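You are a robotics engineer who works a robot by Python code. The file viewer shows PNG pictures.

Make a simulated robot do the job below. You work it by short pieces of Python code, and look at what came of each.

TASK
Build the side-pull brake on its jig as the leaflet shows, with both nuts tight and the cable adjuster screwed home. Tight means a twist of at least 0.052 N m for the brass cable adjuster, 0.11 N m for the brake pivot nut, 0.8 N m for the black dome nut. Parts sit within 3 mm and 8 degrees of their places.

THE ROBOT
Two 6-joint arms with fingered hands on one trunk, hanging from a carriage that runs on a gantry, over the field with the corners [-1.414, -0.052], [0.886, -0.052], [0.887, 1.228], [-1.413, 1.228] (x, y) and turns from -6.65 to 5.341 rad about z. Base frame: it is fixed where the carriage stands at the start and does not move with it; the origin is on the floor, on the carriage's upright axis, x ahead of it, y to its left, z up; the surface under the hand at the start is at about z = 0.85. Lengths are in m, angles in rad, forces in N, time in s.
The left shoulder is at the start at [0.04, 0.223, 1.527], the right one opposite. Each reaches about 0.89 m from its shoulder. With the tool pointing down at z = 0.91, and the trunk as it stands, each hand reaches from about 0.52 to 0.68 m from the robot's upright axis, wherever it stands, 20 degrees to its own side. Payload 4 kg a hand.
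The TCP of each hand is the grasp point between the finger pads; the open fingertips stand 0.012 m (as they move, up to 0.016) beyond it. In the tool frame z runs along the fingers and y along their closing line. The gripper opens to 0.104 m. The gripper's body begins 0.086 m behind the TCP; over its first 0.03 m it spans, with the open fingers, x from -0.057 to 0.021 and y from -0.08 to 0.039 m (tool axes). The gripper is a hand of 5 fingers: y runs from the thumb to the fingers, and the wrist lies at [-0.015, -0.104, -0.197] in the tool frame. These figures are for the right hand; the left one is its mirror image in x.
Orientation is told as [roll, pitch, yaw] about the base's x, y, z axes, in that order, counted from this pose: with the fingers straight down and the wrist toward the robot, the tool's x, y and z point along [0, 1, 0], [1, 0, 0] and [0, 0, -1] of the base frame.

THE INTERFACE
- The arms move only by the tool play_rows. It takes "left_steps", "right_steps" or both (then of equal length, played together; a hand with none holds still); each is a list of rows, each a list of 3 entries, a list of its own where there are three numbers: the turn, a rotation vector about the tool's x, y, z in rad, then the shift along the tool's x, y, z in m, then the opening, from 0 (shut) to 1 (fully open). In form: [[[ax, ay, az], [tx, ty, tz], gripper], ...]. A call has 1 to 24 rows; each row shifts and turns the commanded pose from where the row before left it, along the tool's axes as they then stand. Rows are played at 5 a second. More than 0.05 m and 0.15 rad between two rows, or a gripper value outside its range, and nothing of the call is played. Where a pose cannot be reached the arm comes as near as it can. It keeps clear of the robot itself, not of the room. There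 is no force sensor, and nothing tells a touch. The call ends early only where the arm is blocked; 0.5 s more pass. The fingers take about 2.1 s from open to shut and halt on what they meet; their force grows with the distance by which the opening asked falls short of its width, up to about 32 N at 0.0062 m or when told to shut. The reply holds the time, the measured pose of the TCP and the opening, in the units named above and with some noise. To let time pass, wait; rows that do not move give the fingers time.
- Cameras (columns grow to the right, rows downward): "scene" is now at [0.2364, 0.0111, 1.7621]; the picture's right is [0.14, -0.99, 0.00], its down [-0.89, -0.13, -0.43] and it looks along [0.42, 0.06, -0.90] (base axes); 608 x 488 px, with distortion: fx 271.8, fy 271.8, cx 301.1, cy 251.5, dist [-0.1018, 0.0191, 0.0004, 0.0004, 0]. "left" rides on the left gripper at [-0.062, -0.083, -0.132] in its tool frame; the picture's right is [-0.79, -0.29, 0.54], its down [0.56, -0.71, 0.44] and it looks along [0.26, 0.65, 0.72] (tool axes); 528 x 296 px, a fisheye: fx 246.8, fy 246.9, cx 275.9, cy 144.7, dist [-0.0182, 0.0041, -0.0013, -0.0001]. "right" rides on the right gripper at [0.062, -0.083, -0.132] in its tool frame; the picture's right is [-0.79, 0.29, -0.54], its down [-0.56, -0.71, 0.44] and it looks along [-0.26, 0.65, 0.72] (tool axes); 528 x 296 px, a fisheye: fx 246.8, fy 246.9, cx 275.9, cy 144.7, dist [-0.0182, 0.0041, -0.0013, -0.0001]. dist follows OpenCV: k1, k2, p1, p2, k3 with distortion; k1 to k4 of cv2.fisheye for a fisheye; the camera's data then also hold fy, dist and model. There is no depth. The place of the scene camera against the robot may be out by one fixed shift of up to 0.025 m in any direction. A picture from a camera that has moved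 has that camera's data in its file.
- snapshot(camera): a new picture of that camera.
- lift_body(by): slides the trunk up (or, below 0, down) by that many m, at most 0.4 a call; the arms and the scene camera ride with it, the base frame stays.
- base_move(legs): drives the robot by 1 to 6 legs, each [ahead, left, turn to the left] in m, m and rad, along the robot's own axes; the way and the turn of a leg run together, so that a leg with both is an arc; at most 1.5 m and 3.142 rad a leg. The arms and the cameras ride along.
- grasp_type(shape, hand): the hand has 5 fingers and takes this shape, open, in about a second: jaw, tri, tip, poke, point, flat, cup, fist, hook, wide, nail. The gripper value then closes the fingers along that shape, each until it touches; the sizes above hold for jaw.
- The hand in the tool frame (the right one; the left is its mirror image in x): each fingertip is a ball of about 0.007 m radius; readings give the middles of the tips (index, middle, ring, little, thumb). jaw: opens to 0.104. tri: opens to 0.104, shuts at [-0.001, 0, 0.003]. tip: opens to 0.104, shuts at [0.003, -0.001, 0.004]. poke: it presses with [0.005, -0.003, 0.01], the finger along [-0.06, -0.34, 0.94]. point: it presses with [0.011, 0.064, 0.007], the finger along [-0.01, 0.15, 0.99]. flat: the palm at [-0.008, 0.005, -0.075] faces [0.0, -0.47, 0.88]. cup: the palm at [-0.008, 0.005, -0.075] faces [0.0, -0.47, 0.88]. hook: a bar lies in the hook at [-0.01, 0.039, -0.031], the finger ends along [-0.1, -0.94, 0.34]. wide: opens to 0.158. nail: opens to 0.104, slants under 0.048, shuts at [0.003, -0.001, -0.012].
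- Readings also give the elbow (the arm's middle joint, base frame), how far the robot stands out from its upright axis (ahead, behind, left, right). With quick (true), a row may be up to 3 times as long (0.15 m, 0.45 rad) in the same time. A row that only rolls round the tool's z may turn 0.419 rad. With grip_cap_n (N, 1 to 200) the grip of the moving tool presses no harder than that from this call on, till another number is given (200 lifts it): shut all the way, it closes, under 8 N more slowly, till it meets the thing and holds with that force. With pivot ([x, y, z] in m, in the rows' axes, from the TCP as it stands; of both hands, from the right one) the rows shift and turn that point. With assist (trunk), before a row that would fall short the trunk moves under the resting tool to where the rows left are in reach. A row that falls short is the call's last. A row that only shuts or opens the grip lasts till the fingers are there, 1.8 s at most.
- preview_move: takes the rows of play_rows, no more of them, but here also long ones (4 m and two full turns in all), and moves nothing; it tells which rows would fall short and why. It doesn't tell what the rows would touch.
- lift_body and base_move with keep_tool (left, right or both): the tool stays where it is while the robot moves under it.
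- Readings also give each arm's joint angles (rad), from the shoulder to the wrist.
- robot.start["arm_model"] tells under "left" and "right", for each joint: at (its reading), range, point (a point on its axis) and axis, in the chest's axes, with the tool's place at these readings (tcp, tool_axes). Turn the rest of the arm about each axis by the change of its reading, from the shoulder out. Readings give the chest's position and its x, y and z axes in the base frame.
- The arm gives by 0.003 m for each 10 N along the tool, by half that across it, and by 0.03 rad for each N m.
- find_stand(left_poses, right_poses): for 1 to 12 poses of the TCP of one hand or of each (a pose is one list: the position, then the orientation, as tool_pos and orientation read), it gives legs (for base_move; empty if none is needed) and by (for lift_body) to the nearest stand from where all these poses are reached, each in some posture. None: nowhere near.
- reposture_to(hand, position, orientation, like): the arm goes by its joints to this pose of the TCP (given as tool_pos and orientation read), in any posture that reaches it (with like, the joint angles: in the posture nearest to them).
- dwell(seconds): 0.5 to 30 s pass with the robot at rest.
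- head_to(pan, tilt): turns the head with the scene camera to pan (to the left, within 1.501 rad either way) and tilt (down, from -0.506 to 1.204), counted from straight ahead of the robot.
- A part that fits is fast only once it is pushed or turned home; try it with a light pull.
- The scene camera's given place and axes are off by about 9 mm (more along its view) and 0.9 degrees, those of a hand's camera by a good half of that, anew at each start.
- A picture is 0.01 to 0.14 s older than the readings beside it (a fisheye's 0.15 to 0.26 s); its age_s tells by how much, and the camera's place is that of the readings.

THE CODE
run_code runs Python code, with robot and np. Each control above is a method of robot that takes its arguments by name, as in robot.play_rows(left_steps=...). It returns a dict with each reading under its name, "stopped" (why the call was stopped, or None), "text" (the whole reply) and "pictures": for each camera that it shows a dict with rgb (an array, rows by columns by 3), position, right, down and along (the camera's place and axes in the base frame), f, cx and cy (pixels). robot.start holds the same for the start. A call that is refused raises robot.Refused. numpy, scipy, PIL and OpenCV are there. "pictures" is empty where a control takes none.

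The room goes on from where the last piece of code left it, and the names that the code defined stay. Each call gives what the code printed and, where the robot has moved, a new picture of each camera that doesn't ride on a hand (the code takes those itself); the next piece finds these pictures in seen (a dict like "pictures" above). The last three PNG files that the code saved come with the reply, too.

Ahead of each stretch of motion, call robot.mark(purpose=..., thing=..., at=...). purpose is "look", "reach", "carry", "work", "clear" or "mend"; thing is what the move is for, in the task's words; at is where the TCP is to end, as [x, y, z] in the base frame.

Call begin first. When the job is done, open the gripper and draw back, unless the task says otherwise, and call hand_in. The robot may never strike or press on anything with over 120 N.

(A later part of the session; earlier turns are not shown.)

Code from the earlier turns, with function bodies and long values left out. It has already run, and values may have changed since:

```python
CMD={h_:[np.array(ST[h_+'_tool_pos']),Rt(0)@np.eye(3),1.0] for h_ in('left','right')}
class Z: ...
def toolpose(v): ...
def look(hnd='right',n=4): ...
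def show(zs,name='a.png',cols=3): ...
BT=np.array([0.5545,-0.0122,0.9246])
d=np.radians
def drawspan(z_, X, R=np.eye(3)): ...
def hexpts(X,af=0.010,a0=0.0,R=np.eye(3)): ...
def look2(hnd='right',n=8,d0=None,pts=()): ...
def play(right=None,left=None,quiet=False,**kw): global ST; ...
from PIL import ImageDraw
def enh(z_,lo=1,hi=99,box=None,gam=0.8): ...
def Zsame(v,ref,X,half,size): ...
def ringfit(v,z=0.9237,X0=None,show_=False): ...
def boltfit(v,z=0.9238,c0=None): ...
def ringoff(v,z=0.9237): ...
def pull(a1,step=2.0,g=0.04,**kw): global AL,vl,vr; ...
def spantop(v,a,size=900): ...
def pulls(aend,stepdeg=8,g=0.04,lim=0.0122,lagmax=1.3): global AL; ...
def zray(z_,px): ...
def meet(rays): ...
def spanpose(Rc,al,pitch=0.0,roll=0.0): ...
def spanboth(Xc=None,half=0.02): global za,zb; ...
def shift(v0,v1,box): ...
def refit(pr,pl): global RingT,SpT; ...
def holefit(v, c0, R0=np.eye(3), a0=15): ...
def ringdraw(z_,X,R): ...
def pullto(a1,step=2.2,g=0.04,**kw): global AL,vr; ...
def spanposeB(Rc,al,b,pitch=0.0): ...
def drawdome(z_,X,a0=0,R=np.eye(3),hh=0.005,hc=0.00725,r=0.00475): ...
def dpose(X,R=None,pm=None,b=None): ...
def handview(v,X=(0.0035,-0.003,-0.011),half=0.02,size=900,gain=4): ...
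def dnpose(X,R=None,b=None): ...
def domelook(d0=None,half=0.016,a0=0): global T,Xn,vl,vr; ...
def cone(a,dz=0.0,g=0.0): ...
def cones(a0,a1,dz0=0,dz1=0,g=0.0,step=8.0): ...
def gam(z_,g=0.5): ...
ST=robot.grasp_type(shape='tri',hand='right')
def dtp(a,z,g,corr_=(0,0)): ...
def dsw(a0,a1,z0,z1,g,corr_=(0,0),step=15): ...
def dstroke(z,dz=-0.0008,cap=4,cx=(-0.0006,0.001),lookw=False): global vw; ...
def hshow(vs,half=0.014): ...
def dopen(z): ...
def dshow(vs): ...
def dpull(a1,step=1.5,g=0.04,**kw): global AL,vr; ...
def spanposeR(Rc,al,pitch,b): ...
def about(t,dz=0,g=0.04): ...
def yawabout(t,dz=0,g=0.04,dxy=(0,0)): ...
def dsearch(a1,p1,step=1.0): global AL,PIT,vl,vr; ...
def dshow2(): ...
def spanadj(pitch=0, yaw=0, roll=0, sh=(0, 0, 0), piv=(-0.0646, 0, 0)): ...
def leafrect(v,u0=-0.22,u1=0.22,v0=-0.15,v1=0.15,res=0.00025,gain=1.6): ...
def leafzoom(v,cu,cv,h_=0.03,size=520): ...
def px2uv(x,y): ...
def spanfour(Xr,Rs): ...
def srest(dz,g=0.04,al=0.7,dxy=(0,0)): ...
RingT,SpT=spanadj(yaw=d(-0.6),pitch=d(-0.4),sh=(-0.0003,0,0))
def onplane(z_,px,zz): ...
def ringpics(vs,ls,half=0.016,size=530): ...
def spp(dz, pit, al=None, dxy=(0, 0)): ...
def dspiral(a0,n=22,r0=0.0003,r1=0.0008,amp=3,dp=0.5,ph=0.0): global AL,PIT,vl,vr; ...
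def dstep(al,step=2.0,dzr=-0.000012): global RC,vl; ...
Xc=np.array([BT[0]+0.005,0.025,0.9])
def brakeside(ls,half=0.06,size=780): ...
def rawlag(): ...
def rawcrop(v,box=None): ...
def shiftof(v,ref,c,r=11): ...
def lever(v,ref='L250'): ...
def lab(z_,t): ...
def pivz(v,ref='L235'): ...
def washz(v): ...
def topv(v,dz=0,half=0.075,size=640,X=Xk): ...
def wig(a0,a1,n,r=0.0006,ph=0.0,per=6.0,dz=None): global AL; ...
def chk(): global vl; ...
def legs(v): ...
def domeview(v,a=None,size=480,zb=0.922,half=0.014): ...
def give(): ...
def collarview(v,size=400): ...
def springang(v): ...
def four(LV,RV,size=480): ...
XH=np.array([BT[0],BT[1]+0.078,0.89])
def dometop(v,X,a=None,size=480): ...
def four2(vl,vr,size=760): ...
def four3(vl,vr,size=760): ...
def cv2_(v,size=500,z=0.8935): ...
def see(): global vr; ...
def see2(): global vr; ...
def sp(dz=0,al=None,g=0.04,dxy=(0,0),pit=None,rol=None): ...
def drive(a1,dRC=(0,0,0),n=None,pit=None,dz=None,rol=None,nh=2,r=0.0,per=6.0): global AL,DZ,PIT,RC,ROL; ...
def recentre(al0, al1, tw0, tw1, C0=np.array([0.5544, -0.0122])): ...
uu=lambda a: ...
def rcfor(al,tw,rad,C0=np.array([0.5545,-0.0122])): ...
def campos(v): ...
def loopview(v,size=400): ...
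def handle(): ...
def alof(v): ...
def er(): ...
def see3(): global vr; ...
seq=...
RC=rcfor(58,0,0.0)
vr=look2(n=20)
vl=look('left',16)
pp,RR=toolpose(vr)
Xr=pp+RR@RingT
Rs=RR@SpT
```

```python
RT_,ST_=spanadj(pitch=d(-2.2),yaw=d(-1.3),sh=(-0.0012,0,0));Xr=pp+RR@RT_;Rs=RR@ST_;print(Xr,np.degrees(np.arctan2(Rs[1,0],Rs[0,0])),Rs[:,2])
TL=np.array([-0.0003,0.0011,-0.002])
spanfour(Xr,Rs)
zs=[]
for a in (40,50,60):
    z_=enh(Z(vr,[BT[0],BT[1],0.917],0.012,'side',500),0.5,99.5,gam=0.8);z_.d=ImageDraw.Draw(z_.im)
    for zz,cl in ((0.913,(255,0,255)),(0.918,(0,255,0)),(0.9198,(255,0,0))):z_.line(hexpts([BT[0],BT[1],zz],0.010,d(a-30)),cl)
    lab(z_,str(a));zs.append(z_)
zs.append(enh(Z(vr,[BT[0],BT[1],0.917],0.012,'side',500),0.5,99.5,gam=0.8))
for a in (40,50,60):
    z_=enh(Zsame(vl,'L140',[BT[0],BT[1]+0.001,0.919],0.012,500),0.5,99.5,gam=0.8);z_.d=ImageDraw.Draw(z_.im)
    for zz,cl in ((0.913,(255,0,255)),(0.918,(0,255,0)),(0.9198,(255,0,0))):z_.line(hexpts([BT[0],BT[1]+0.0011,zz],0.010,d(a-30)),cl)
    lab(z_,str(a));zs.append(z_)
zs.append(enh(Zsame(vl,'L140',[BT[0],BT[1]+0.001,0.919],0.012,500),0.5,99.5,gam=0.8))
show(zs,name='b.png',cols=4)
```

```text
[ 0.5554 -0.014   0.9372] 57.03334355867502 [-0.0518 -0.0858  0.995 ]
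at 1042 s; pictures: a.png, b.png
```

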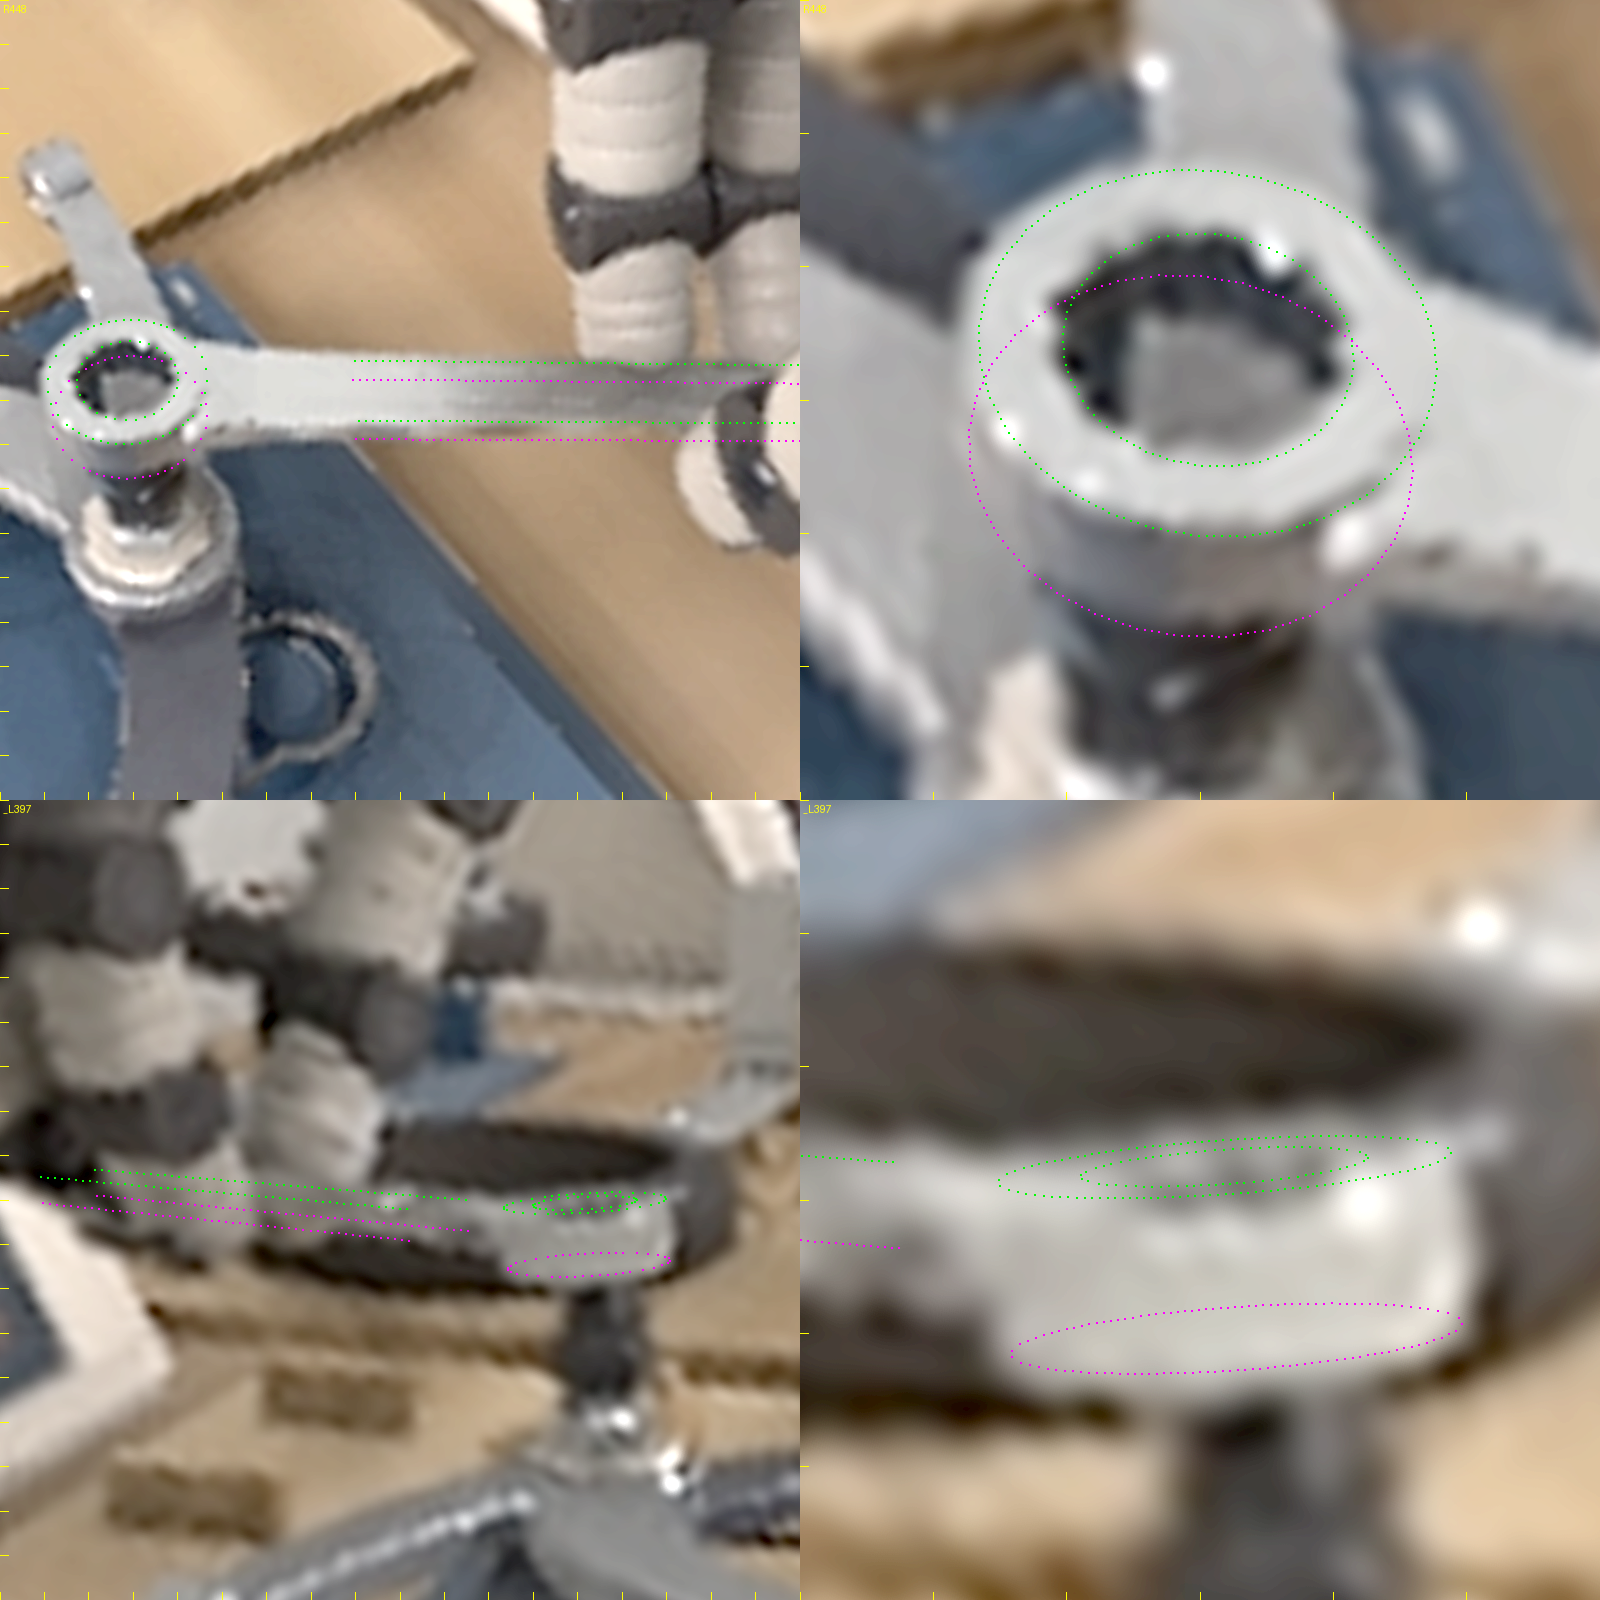

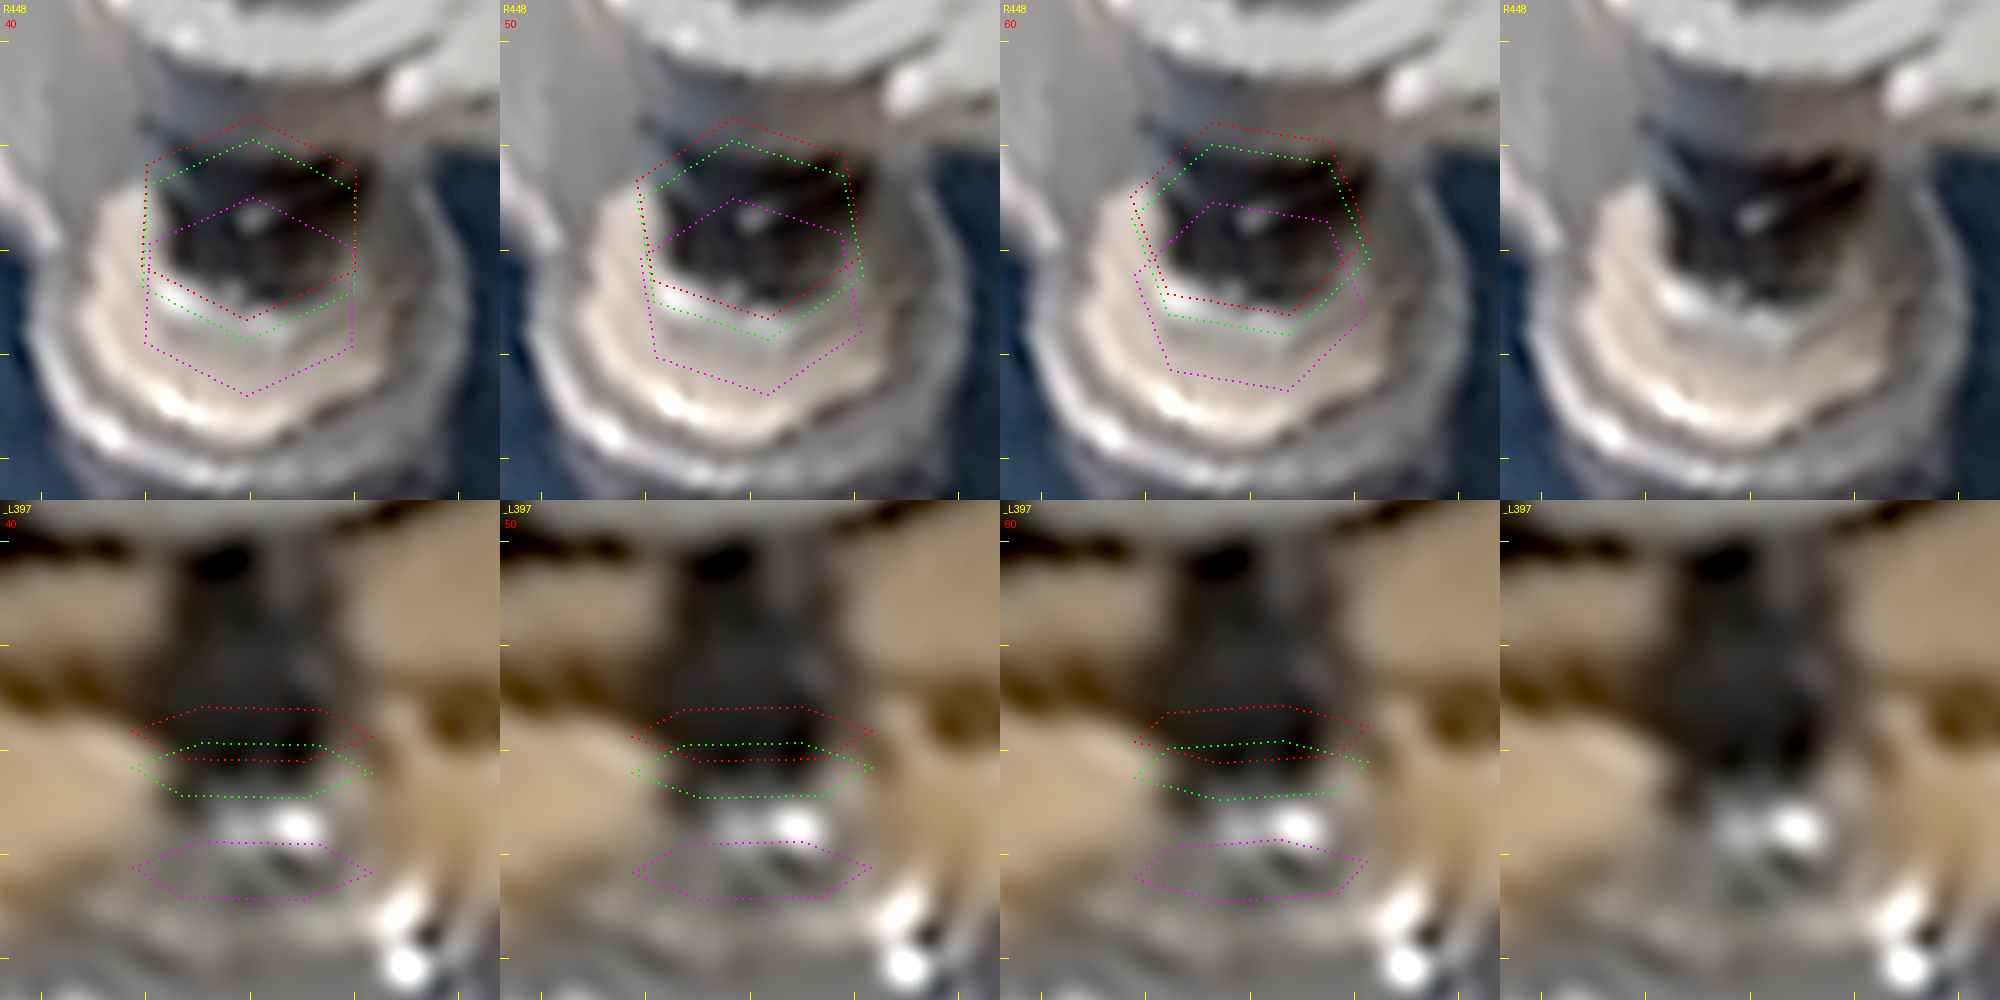

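```python
RT_,ST_=spanadj(pitch=d(-2.2),yaw=d(-1.3),sh=(-0.0008,0,0));RingT,SpT=RT_,ST_
RC=np.array([0.5539,-0.0125,0.9209]);PIT=d(0.5);ROL=0.0;AL=53
robot.mark(purpose='work',thing='brake pivot nut',at=list(sp(-0.010,53)[0]))
play(right=[sp(0.009,56,pit=d(-2.5)),sp(0.009,54,pit=d(-0.5)),sp(0.0065,53),sp(0.004,53),sp(0.0025,53)]+[sp(0.0025,53)]*2,quiet=True);DZ=0.0025
def see4():
    global vr,Xr,Rs
    chk();vr=look2(n=8);er();pp,RR=toolpose(vr);Xr=pp+RR@RingT;Rs=RR@SpT;print('   ring',Xr.round(4),'up',Rs[:,2].round(3))
    Xv=np.array([BT[0],BT[1],0.921])
    show([gam(Zsame(vl,'L140',Xc,0.06,600),0.7),gam(Z(vr,XH+[0,-0.03,0],0.07,'top',600),0.7),drawspan(gam(Z(vr,Xr+Rs@[-0.03,0,0],0.045,'side',600),0.8),Xr,Rs),
          enh(Zsame(vl,'L140',Xv,0.016,600),0.5,99.5),enh(Z(vr,Xv,0.016,'side',600),0.5,99.5,gam=0.7),drawspan(gam(Zsame(vl,'L140',Xr+Rs@[-0.02,0,0],0.035,600),0.8),Xr+TL,Rs)],cols=3)
see4()
```

```text
53 (-4.1, -0.4) [(2.9, 0.5, 0.7), (3.0, 1.1, 0.36)] [ 0.0109  0.0085 -0.0086]
R449 ['scr_br', 'scr_fr'] delta [ 0.1 -0.   0.   0.1  0.1 -0.5] tool-cmd [4.6 0.6 4.1] [-3.   0.1  8. ]
   t -3.3 r 3.2 z 4.1  handle angle 51.8
   ring [ 0.5544 -0.0119  0.9282] up [0.01  0.006 1.   ]
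at 1044 s; pictures: scene, a.png
```

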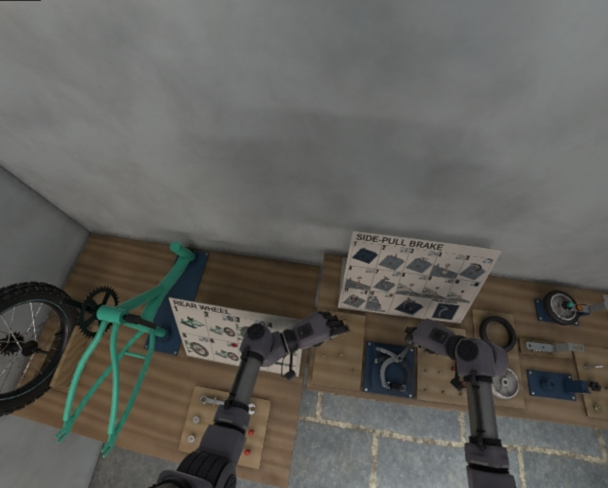

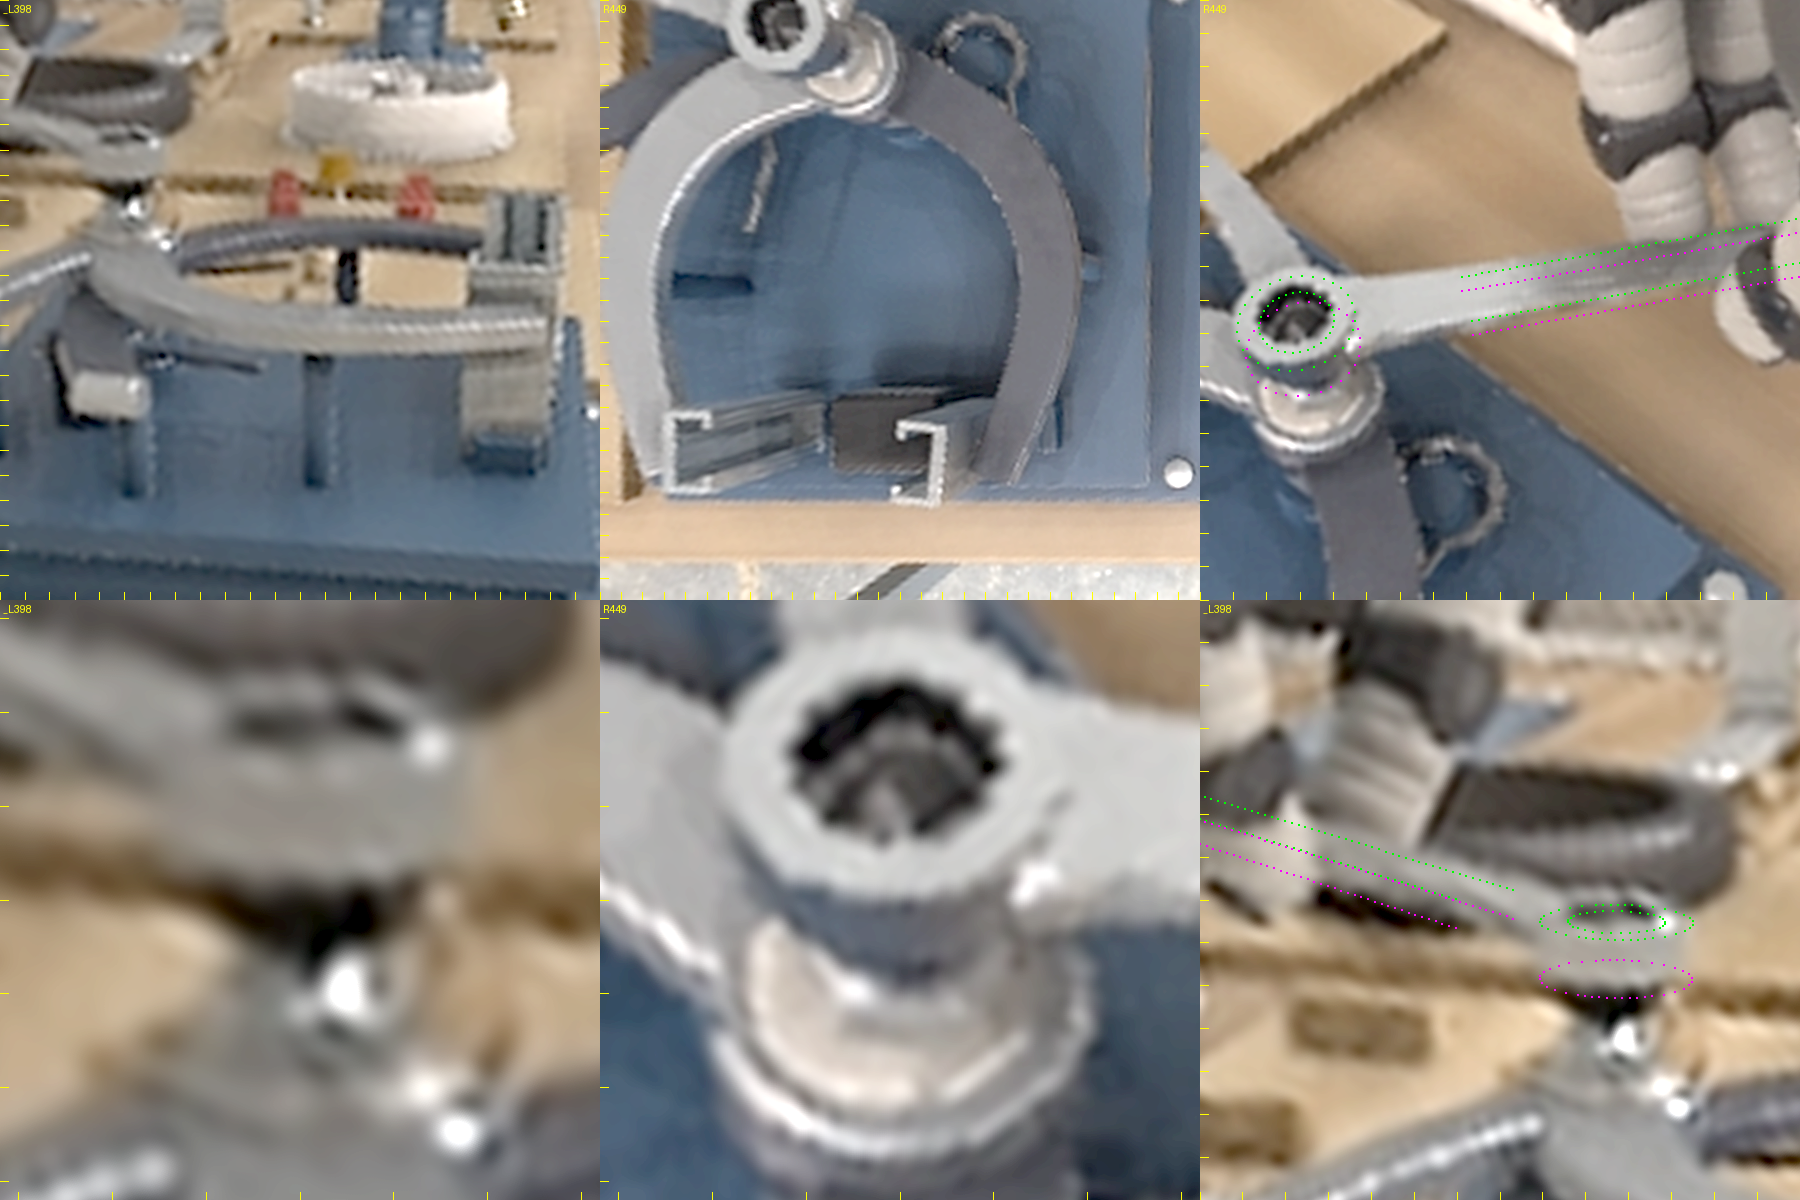

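```python
seq=[(0.002,54.5,1.2),(0.0012,51.5,1.8),(0.0004,54,2),(-0.0005,51,2),(-0.0015,53.5,2),(-0.0025,51.5,2)]
play(right=[sp(z_,a,pit=d(p_)) for z_,a,p_ in seq]+[sp(-0.0025,52,pit=d(2))]*2,quiet=True);AL=52;DZ=-0.0025;PIT=d(2);see4()
```

```text
52 (-3.9, -0.6) [(3.0, 0.4, 0.82), (0.4, 0.2, 0.87)] [ 0.0109  0.0089 -0.0086]
R450 ['scr_br', 'scr_fr'] delta [ 0.8 -0.3 -1.   0.7  1.2 -0.8] tool-cmd [4.8 0.8 4.5] [-1.4 -4.2  5. ]
   t -3.3 r 3.6 z 4.5  handle angle 50.8
   ring [ 0.5548 -0.0118  0.9222] up [0.022 0.025 0.999]
at 1046 s; pictures: scene, a.png
```

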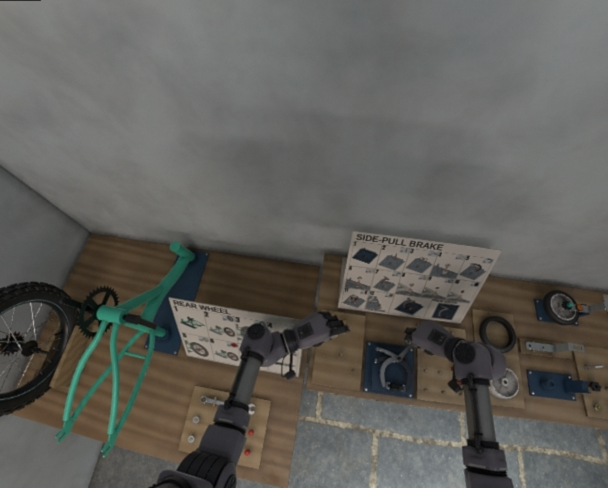

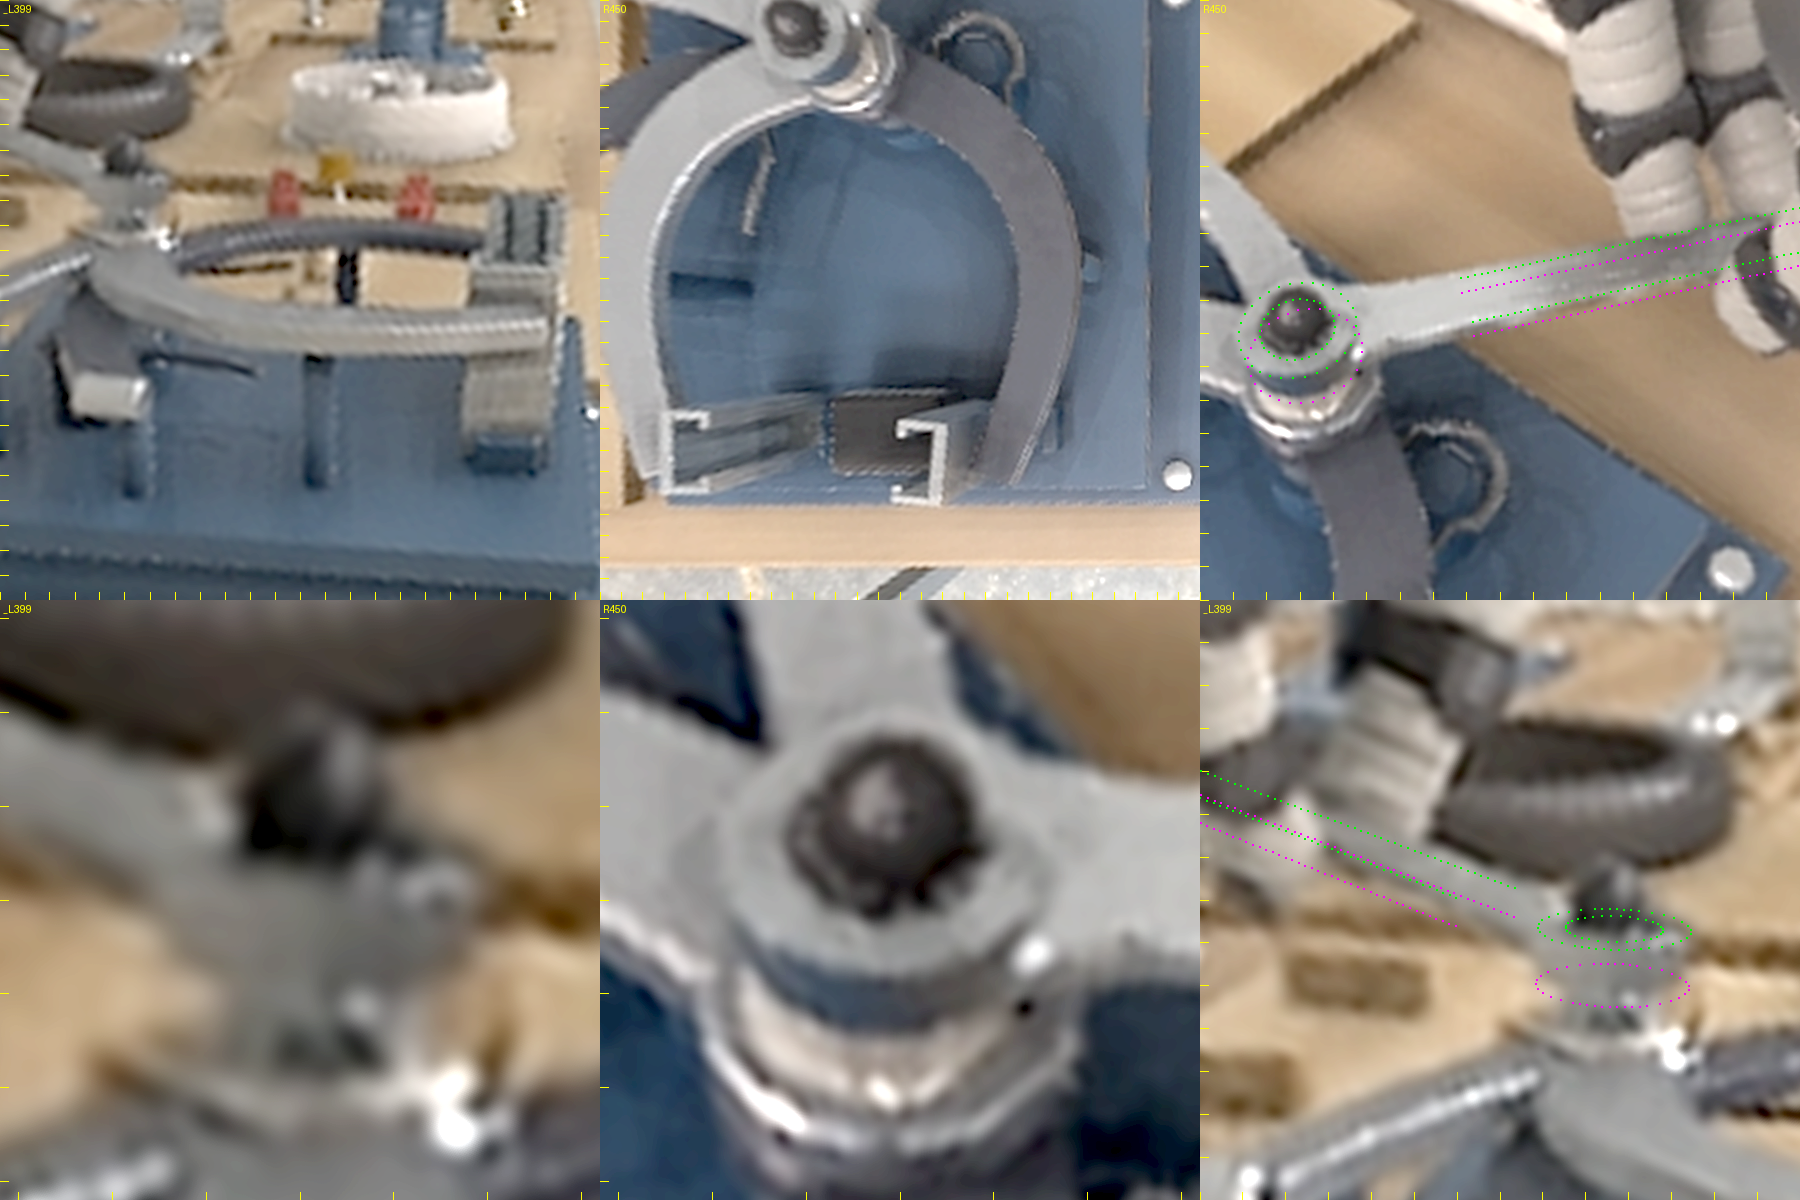

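```python
seq=[(-0.0035,53.5,2),(-0.0045,51,2),(-0.0055,54,2),(-0.0065,51,2),(-0.0075,53.5,2),(-0.0085,51.5,2)]
RC=RC+[-0.0002,-0.0002,0]
play(right=[sp(z_,a,pit=d(p_)) for z_,a,p_ in seq]+[sp(-0.0088,52,pit=d(2))]*2,quiet=True);AL=52;DZ=-0.0088;see4()
```

```text
52 (-4.1, -0.5) [(2.8, 0.5, 0.72), (0.0, 0.1, 0.96)] [ 0.0109  0.0089 -0.0086]
R451 ['scr_br', 'scr_fr'] delta [ 0.2  0.2 -0.2 -0.3  0.2 -0.8] tool-cmd [4.4 1.2 5. ] [-2.6 -3.6 -0.7]
   t -2.7 r 3.7 z 5.0  handle angle 50.3
   ring [ 0.5545 -0.0118  0.9163] up [0.023 0.026 0.999]
at 1047 s; pictures: scene, a.png
```

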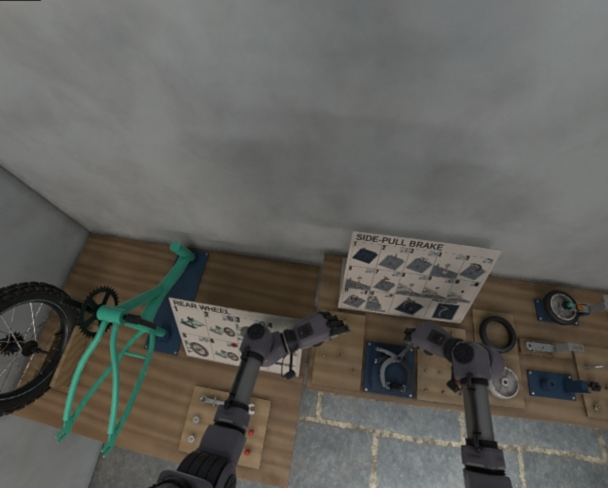

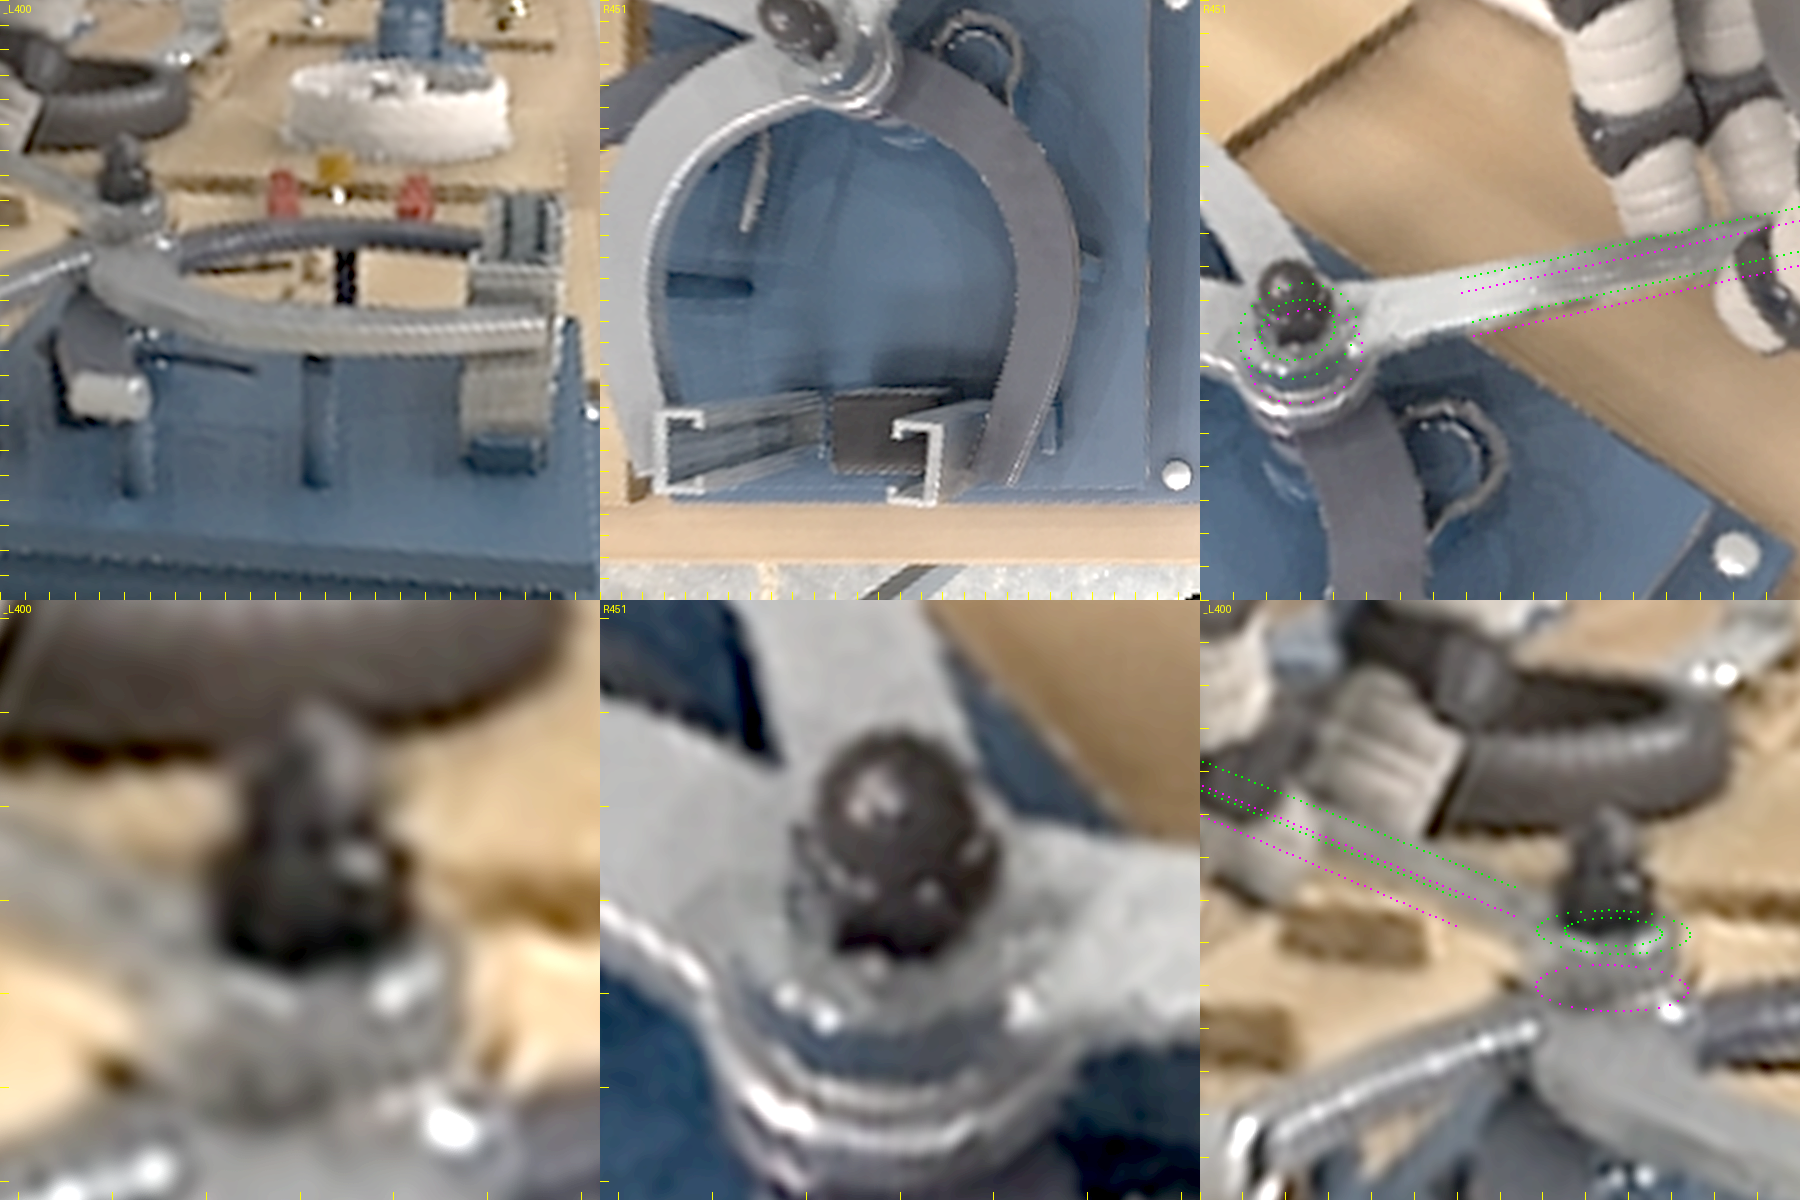

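```python
def tgive(n=8):
    global vr
    vr=look2(n=n);pp,RR=toolpose(vr);e=(pp-CMD['right'][0])*1000;t=np.array([-np.sin(d(AL)),np.cos(d(AL))])
    b=np.interp(AL,[-46,-35,-24,-17,-9,4,14,22,28,35,44,52],[-0.4,-0.8,-1.3,-1.8,-2.3,-2.6,-3.0,-3.5,-3.8,-3.9,-4.0,-4.0])
    x=b-e[:2]@t;print('   al %.0f t %.1f extra %.1f r %.1f z %.1f'%(AL,e[:2]@t,x,e[:2]@uu(AL)[:2],e[2]),np.array(ST['right_fingertips'])[[0,1,4],1]);return x
LV=[];RV=[]
for a in (40,33,28,23):
    drive(a,(0,0,0),n=max(2,int(abs(AL-a)/3.5)),dz=-0.0098,pit=2);chk();x_=tgive();RV.append(vr)
    if x_>1.2:break
show([gam(Zsame(v,'L140',Xc,0.06,480),0.7) for v in LV]+[domeview(v,None,480,zb=0.9198) for v in RV]+[cv2_(v,480,z=0.8914) for v in RV],cols=len(LV))
```

```text
40 (-3.8, -0.4) [(3.0, 0.7, 0.66), (0.6, 0.2, 0.91)] [ 0.0109  0.0094 -0.0086]
R452 ['scr_br', 'scr_fr'] delta [ 0.3 -0.   0.   0.1  0.6 -0.4] tool-cmd [ 5.7 -0.8  4.1] [ 1.4 -3.1  2.7]
   al 40 t -4.2 extra 0.3 r 3.8 z 4.1 [ 0.0109  0.0094 -0.0086]
33 (-4.1, -0.2) [(3.0, 0.7, 0.72), (0.6, 0.1, 0.62)] [ 0.0109  0.0094 -0.0086]
R453 ['scr_br', 'scr_fr'] delta [ 0.3  0.1  0.2 -0.2  0.3 -0.7] tool-cmd [ 5.5 -0.8  3.9] [-0.1 -5.9  8.7]
   al 33 t -3.7 extra -0.2 r 4.1 z 3.9 [ 0.0109  0.0094 -0.0086]
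28 (-3.6, -0.4) [(3.0, 0.6, 0.71), (0.6, 0.1, 0.76)] [ 0.0109  0.0094 -0.0093]
R454 ['scr_br', 'scr_fr'] delta [-0.1 -0.8  0.2  1.8 -0.3  0.1] tool-cmd [ 6.1 -1.6  3.5] [-3.3 -0.2  5.9]
   al 28 t -4.3 extra 0.5 r 4.6 z 3.5 [ 0.0109  0.0094 -0.0093]
23 (-3.6, -0.2) [(3.0, 0.7, 0.72), (-0.1, 3.9, 0.68)] [ 0.0109  0.0094 -0.0093]
R455 ['scr_br', 'scr_fr'] delta [ 0.1  0.  -0.1 -0.1 -0.1 -0.7] tool-cmd [ 6.  -1.6  4.1] [-5.8 -2.1  5.6]
   al 23 t -3.8 extra 0.3 r 4.9 z 4.1 [ 0.0109  0.0094 -0.0093]
at 1051 s; pictures: scene, a.png
```

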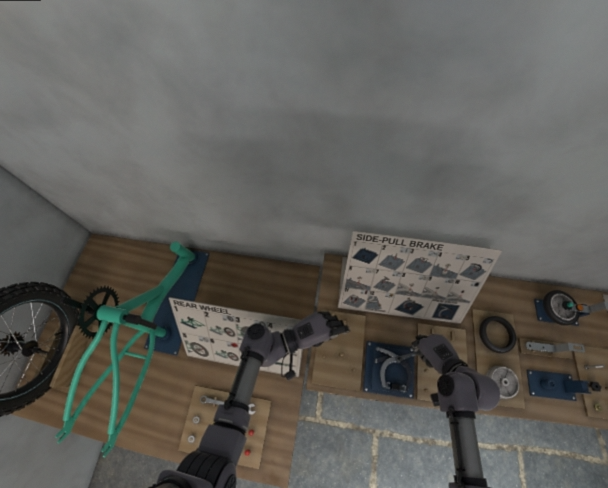

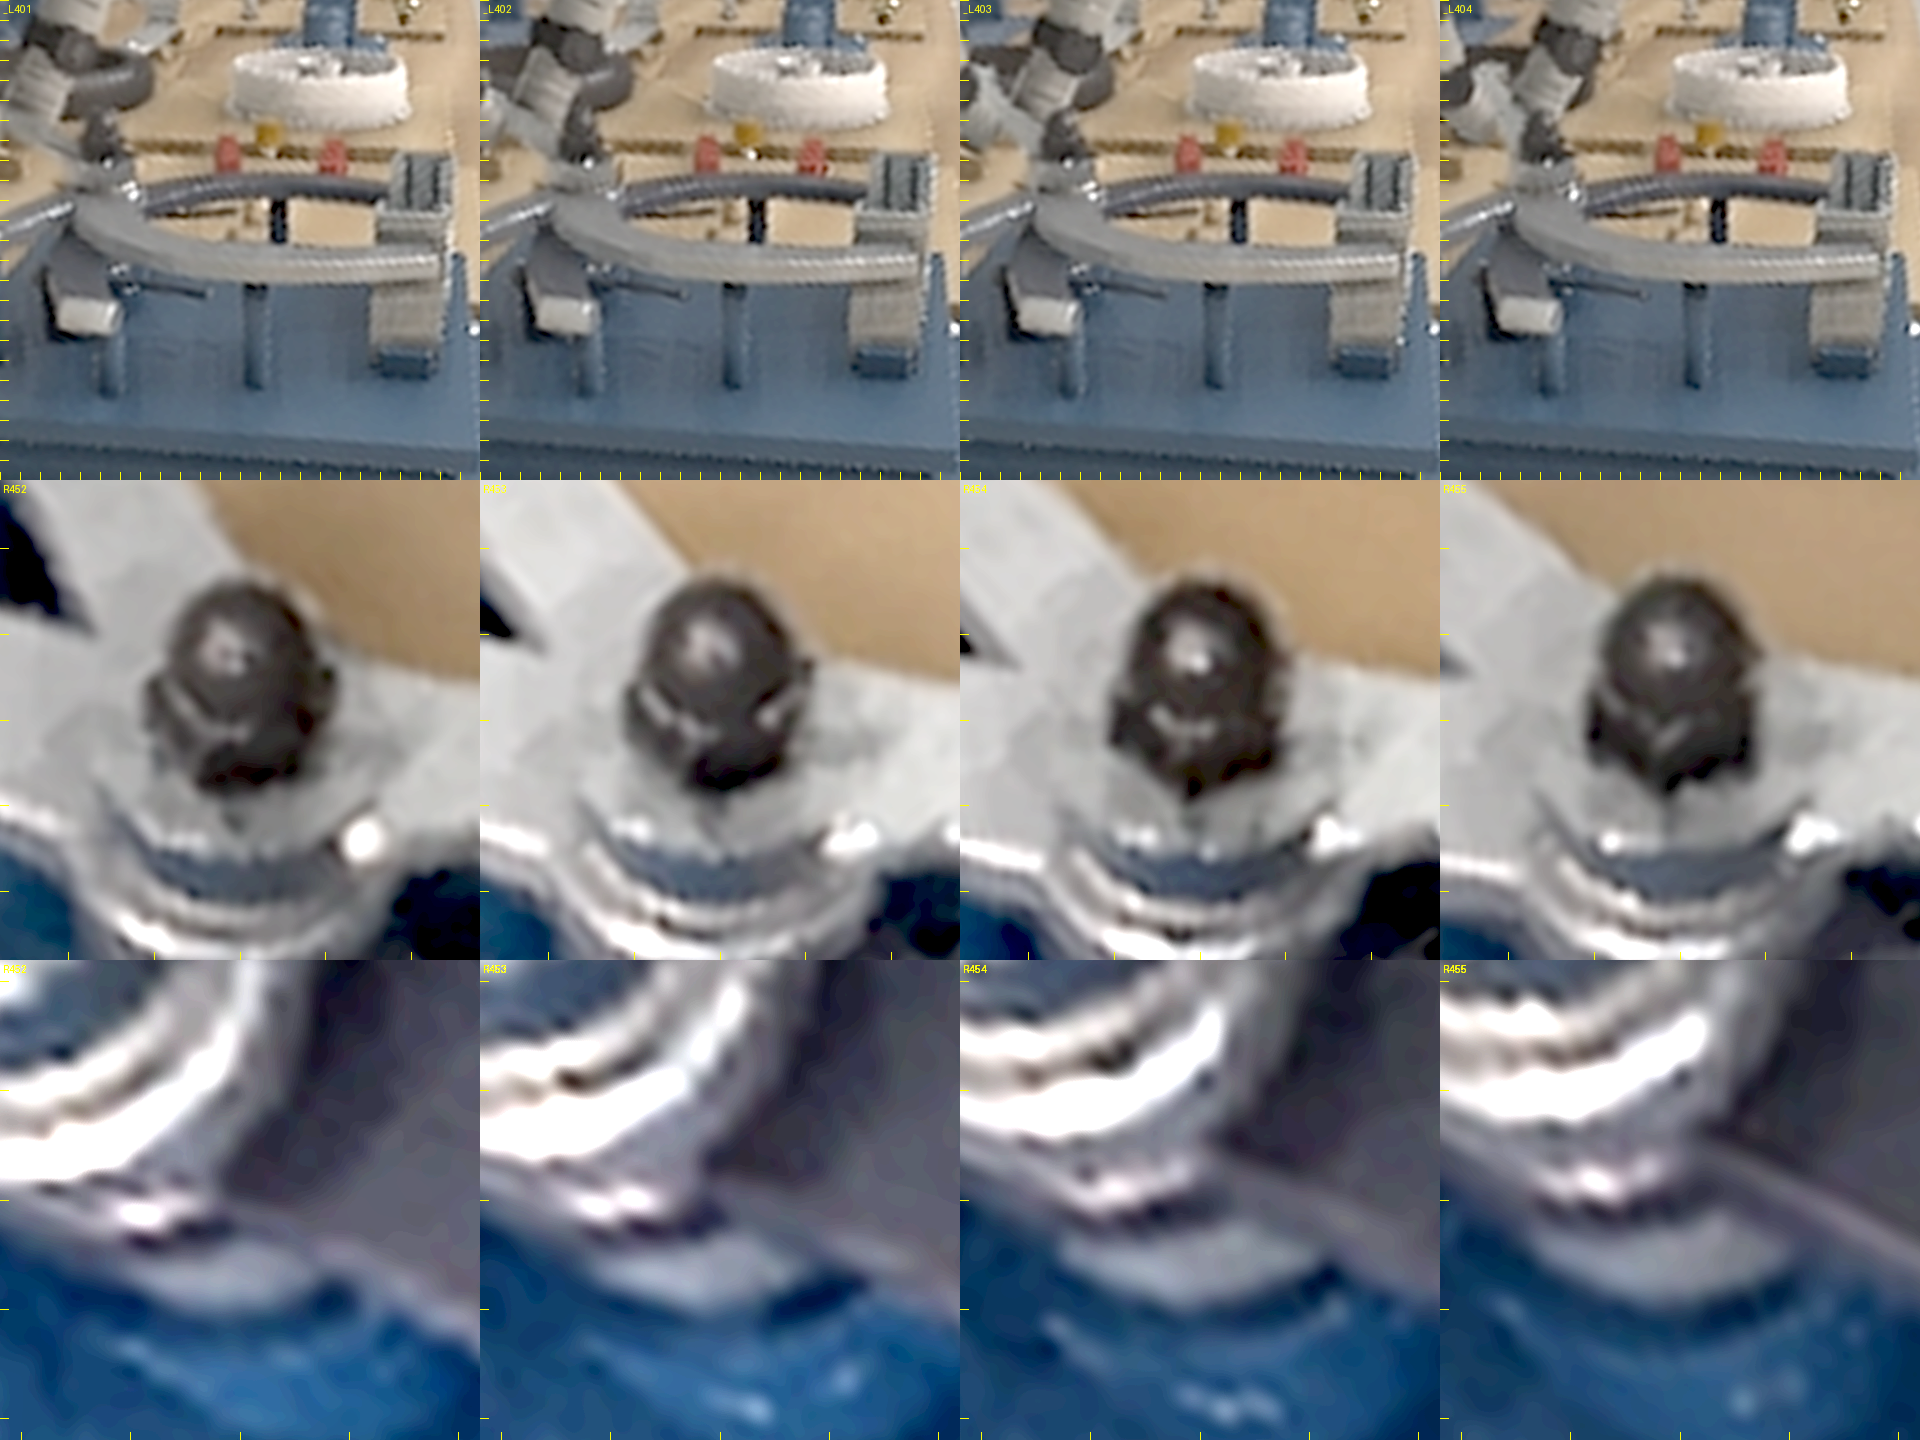

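```python
LV=[];RV=[]
for a in (8,-7,-17,-23,-28,-32):
    drive(a,(0,0,0),n=max(2,int(abs(AL-a)/3.5)));chk();x_=tgive();RV.append(vr)
    if x_>1.2:break
LV=LV[-4:];RV=RV[-4:]
show([gam(Zsame(v,'L140',Xc,0.06,480),0.7) for v in LV]+[domeview(v,None,480,zb=0.9198) for v in RV]+[cv2_(v,480,z=0.8914) for v in RV],cols=len(LV))
```

```text
8 (-3.6, -0.5) [(3.0, 0.8, 0.8), (0.8, 0.9, 0.45)] [ 0.0109  0.0094 -0.009 ]
R456 ['scr_bl', 'scr_br', 'scr_fl'] delta [ 0.7  0.4 -1.7  0.8 -2.6 -0.9] tool-cmd [ 4.9 -3.2  2.3] [-6.2  0.1  5.8]
   al 8 t -3.8 extra 1.1 r 4.4 z 2.3 [ 0.0109  0.0094 -0.009 ]
-7 (-3.7, -0.7) [(3.0, 0.7, 0.73), (0.3, 0.1, 0.72)] [ 0.0109  0.0094 -0.009 ]
R457 ['scr_bl', 'scr_fl'] delta [-0.2  0.8 -2.1 -1.5 -2.1 -0.6] tool-cmd [ 3.5 -2.2  3.6] [-1.5 -5.   2.7]
   al -7 t -1.8 extra -0.6 r 3.8 z 3.6 [ 0.0109  0.0094 -0.009 ]
-17 (-3.8, -1.0) [(3.0, 0.7, 0.8), (0.4, 0.0, 0.93)] [ 0.0109  0.0094 -0.009 ]
R458 ['scr_bl', 'scr_fl'] delta [ 0.3  0.2  0.1 -0.3  0.5 -0.5] tool-cmd [ 4.1 -2.4  3.5] [-5.  -4.5  4.5]
   al -17 t -1.1 extra -0.7 r 4.6 z 3.5 [ 0.0109  0.0094 -0.009 ]
-23 (-3.9, -1.0) [(3.0, 0.9, 0.82), (0.6, 0.2, 0.88)] [ 0.0109  0.0094 -0.009 ]
R459 ['scr_bl', 'scr_fl'] delta [ 0.1  0.3 -0.5 -0.5 -0.5 -0.9] tool-cmd [ 3.1 -3.1  3.9] [-7.7 -4.3  7.5]
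   al -23 t -1.7 extra 0.3 r 4.0 z 3.9 [ 0.0109  0.0094 -0.009 ]
-28 (-3.9, -1.0) [(3.0, 1.0, 0.81), (0.4, 0.3, 0.88)] [ 0.0108  0.0094 -0.009 ]
R460 ['scr_bl', 'scr_fl', 'scr_fr'] delta [-0.2  0.5  0.9 -0.9 -1.6 -1.8] tool-cmd [ 3.2 -2.7  4.4] [-9.8 -1.   7.3]
   al -28 t -0.9 extra -0.2 r 4.1 z 4.4 [ 0.0108  0.0094 -0.009 ]
-32 (-3.8, -1.0) [(3.0, 0.9, 0.86), (0.5, 0.1, 0.88)] [ 0.0119  0.0094 -0.009 ]
R461 ['scr_bl', 'scr_fl', 'scr_fr'] delta [ 0.   1.   1.5 -1.7 -0.9 -0.5] tool-cmd [ 2.7 -3.5  3.5] [-4.6  2.8  5.4]
   al -32 t -1.6 extra 0.6 r 4.2 z 3.5 [ 0.0119  0.0094 -0.009 ]
at 1058 s; pictures: scene, a.png
```

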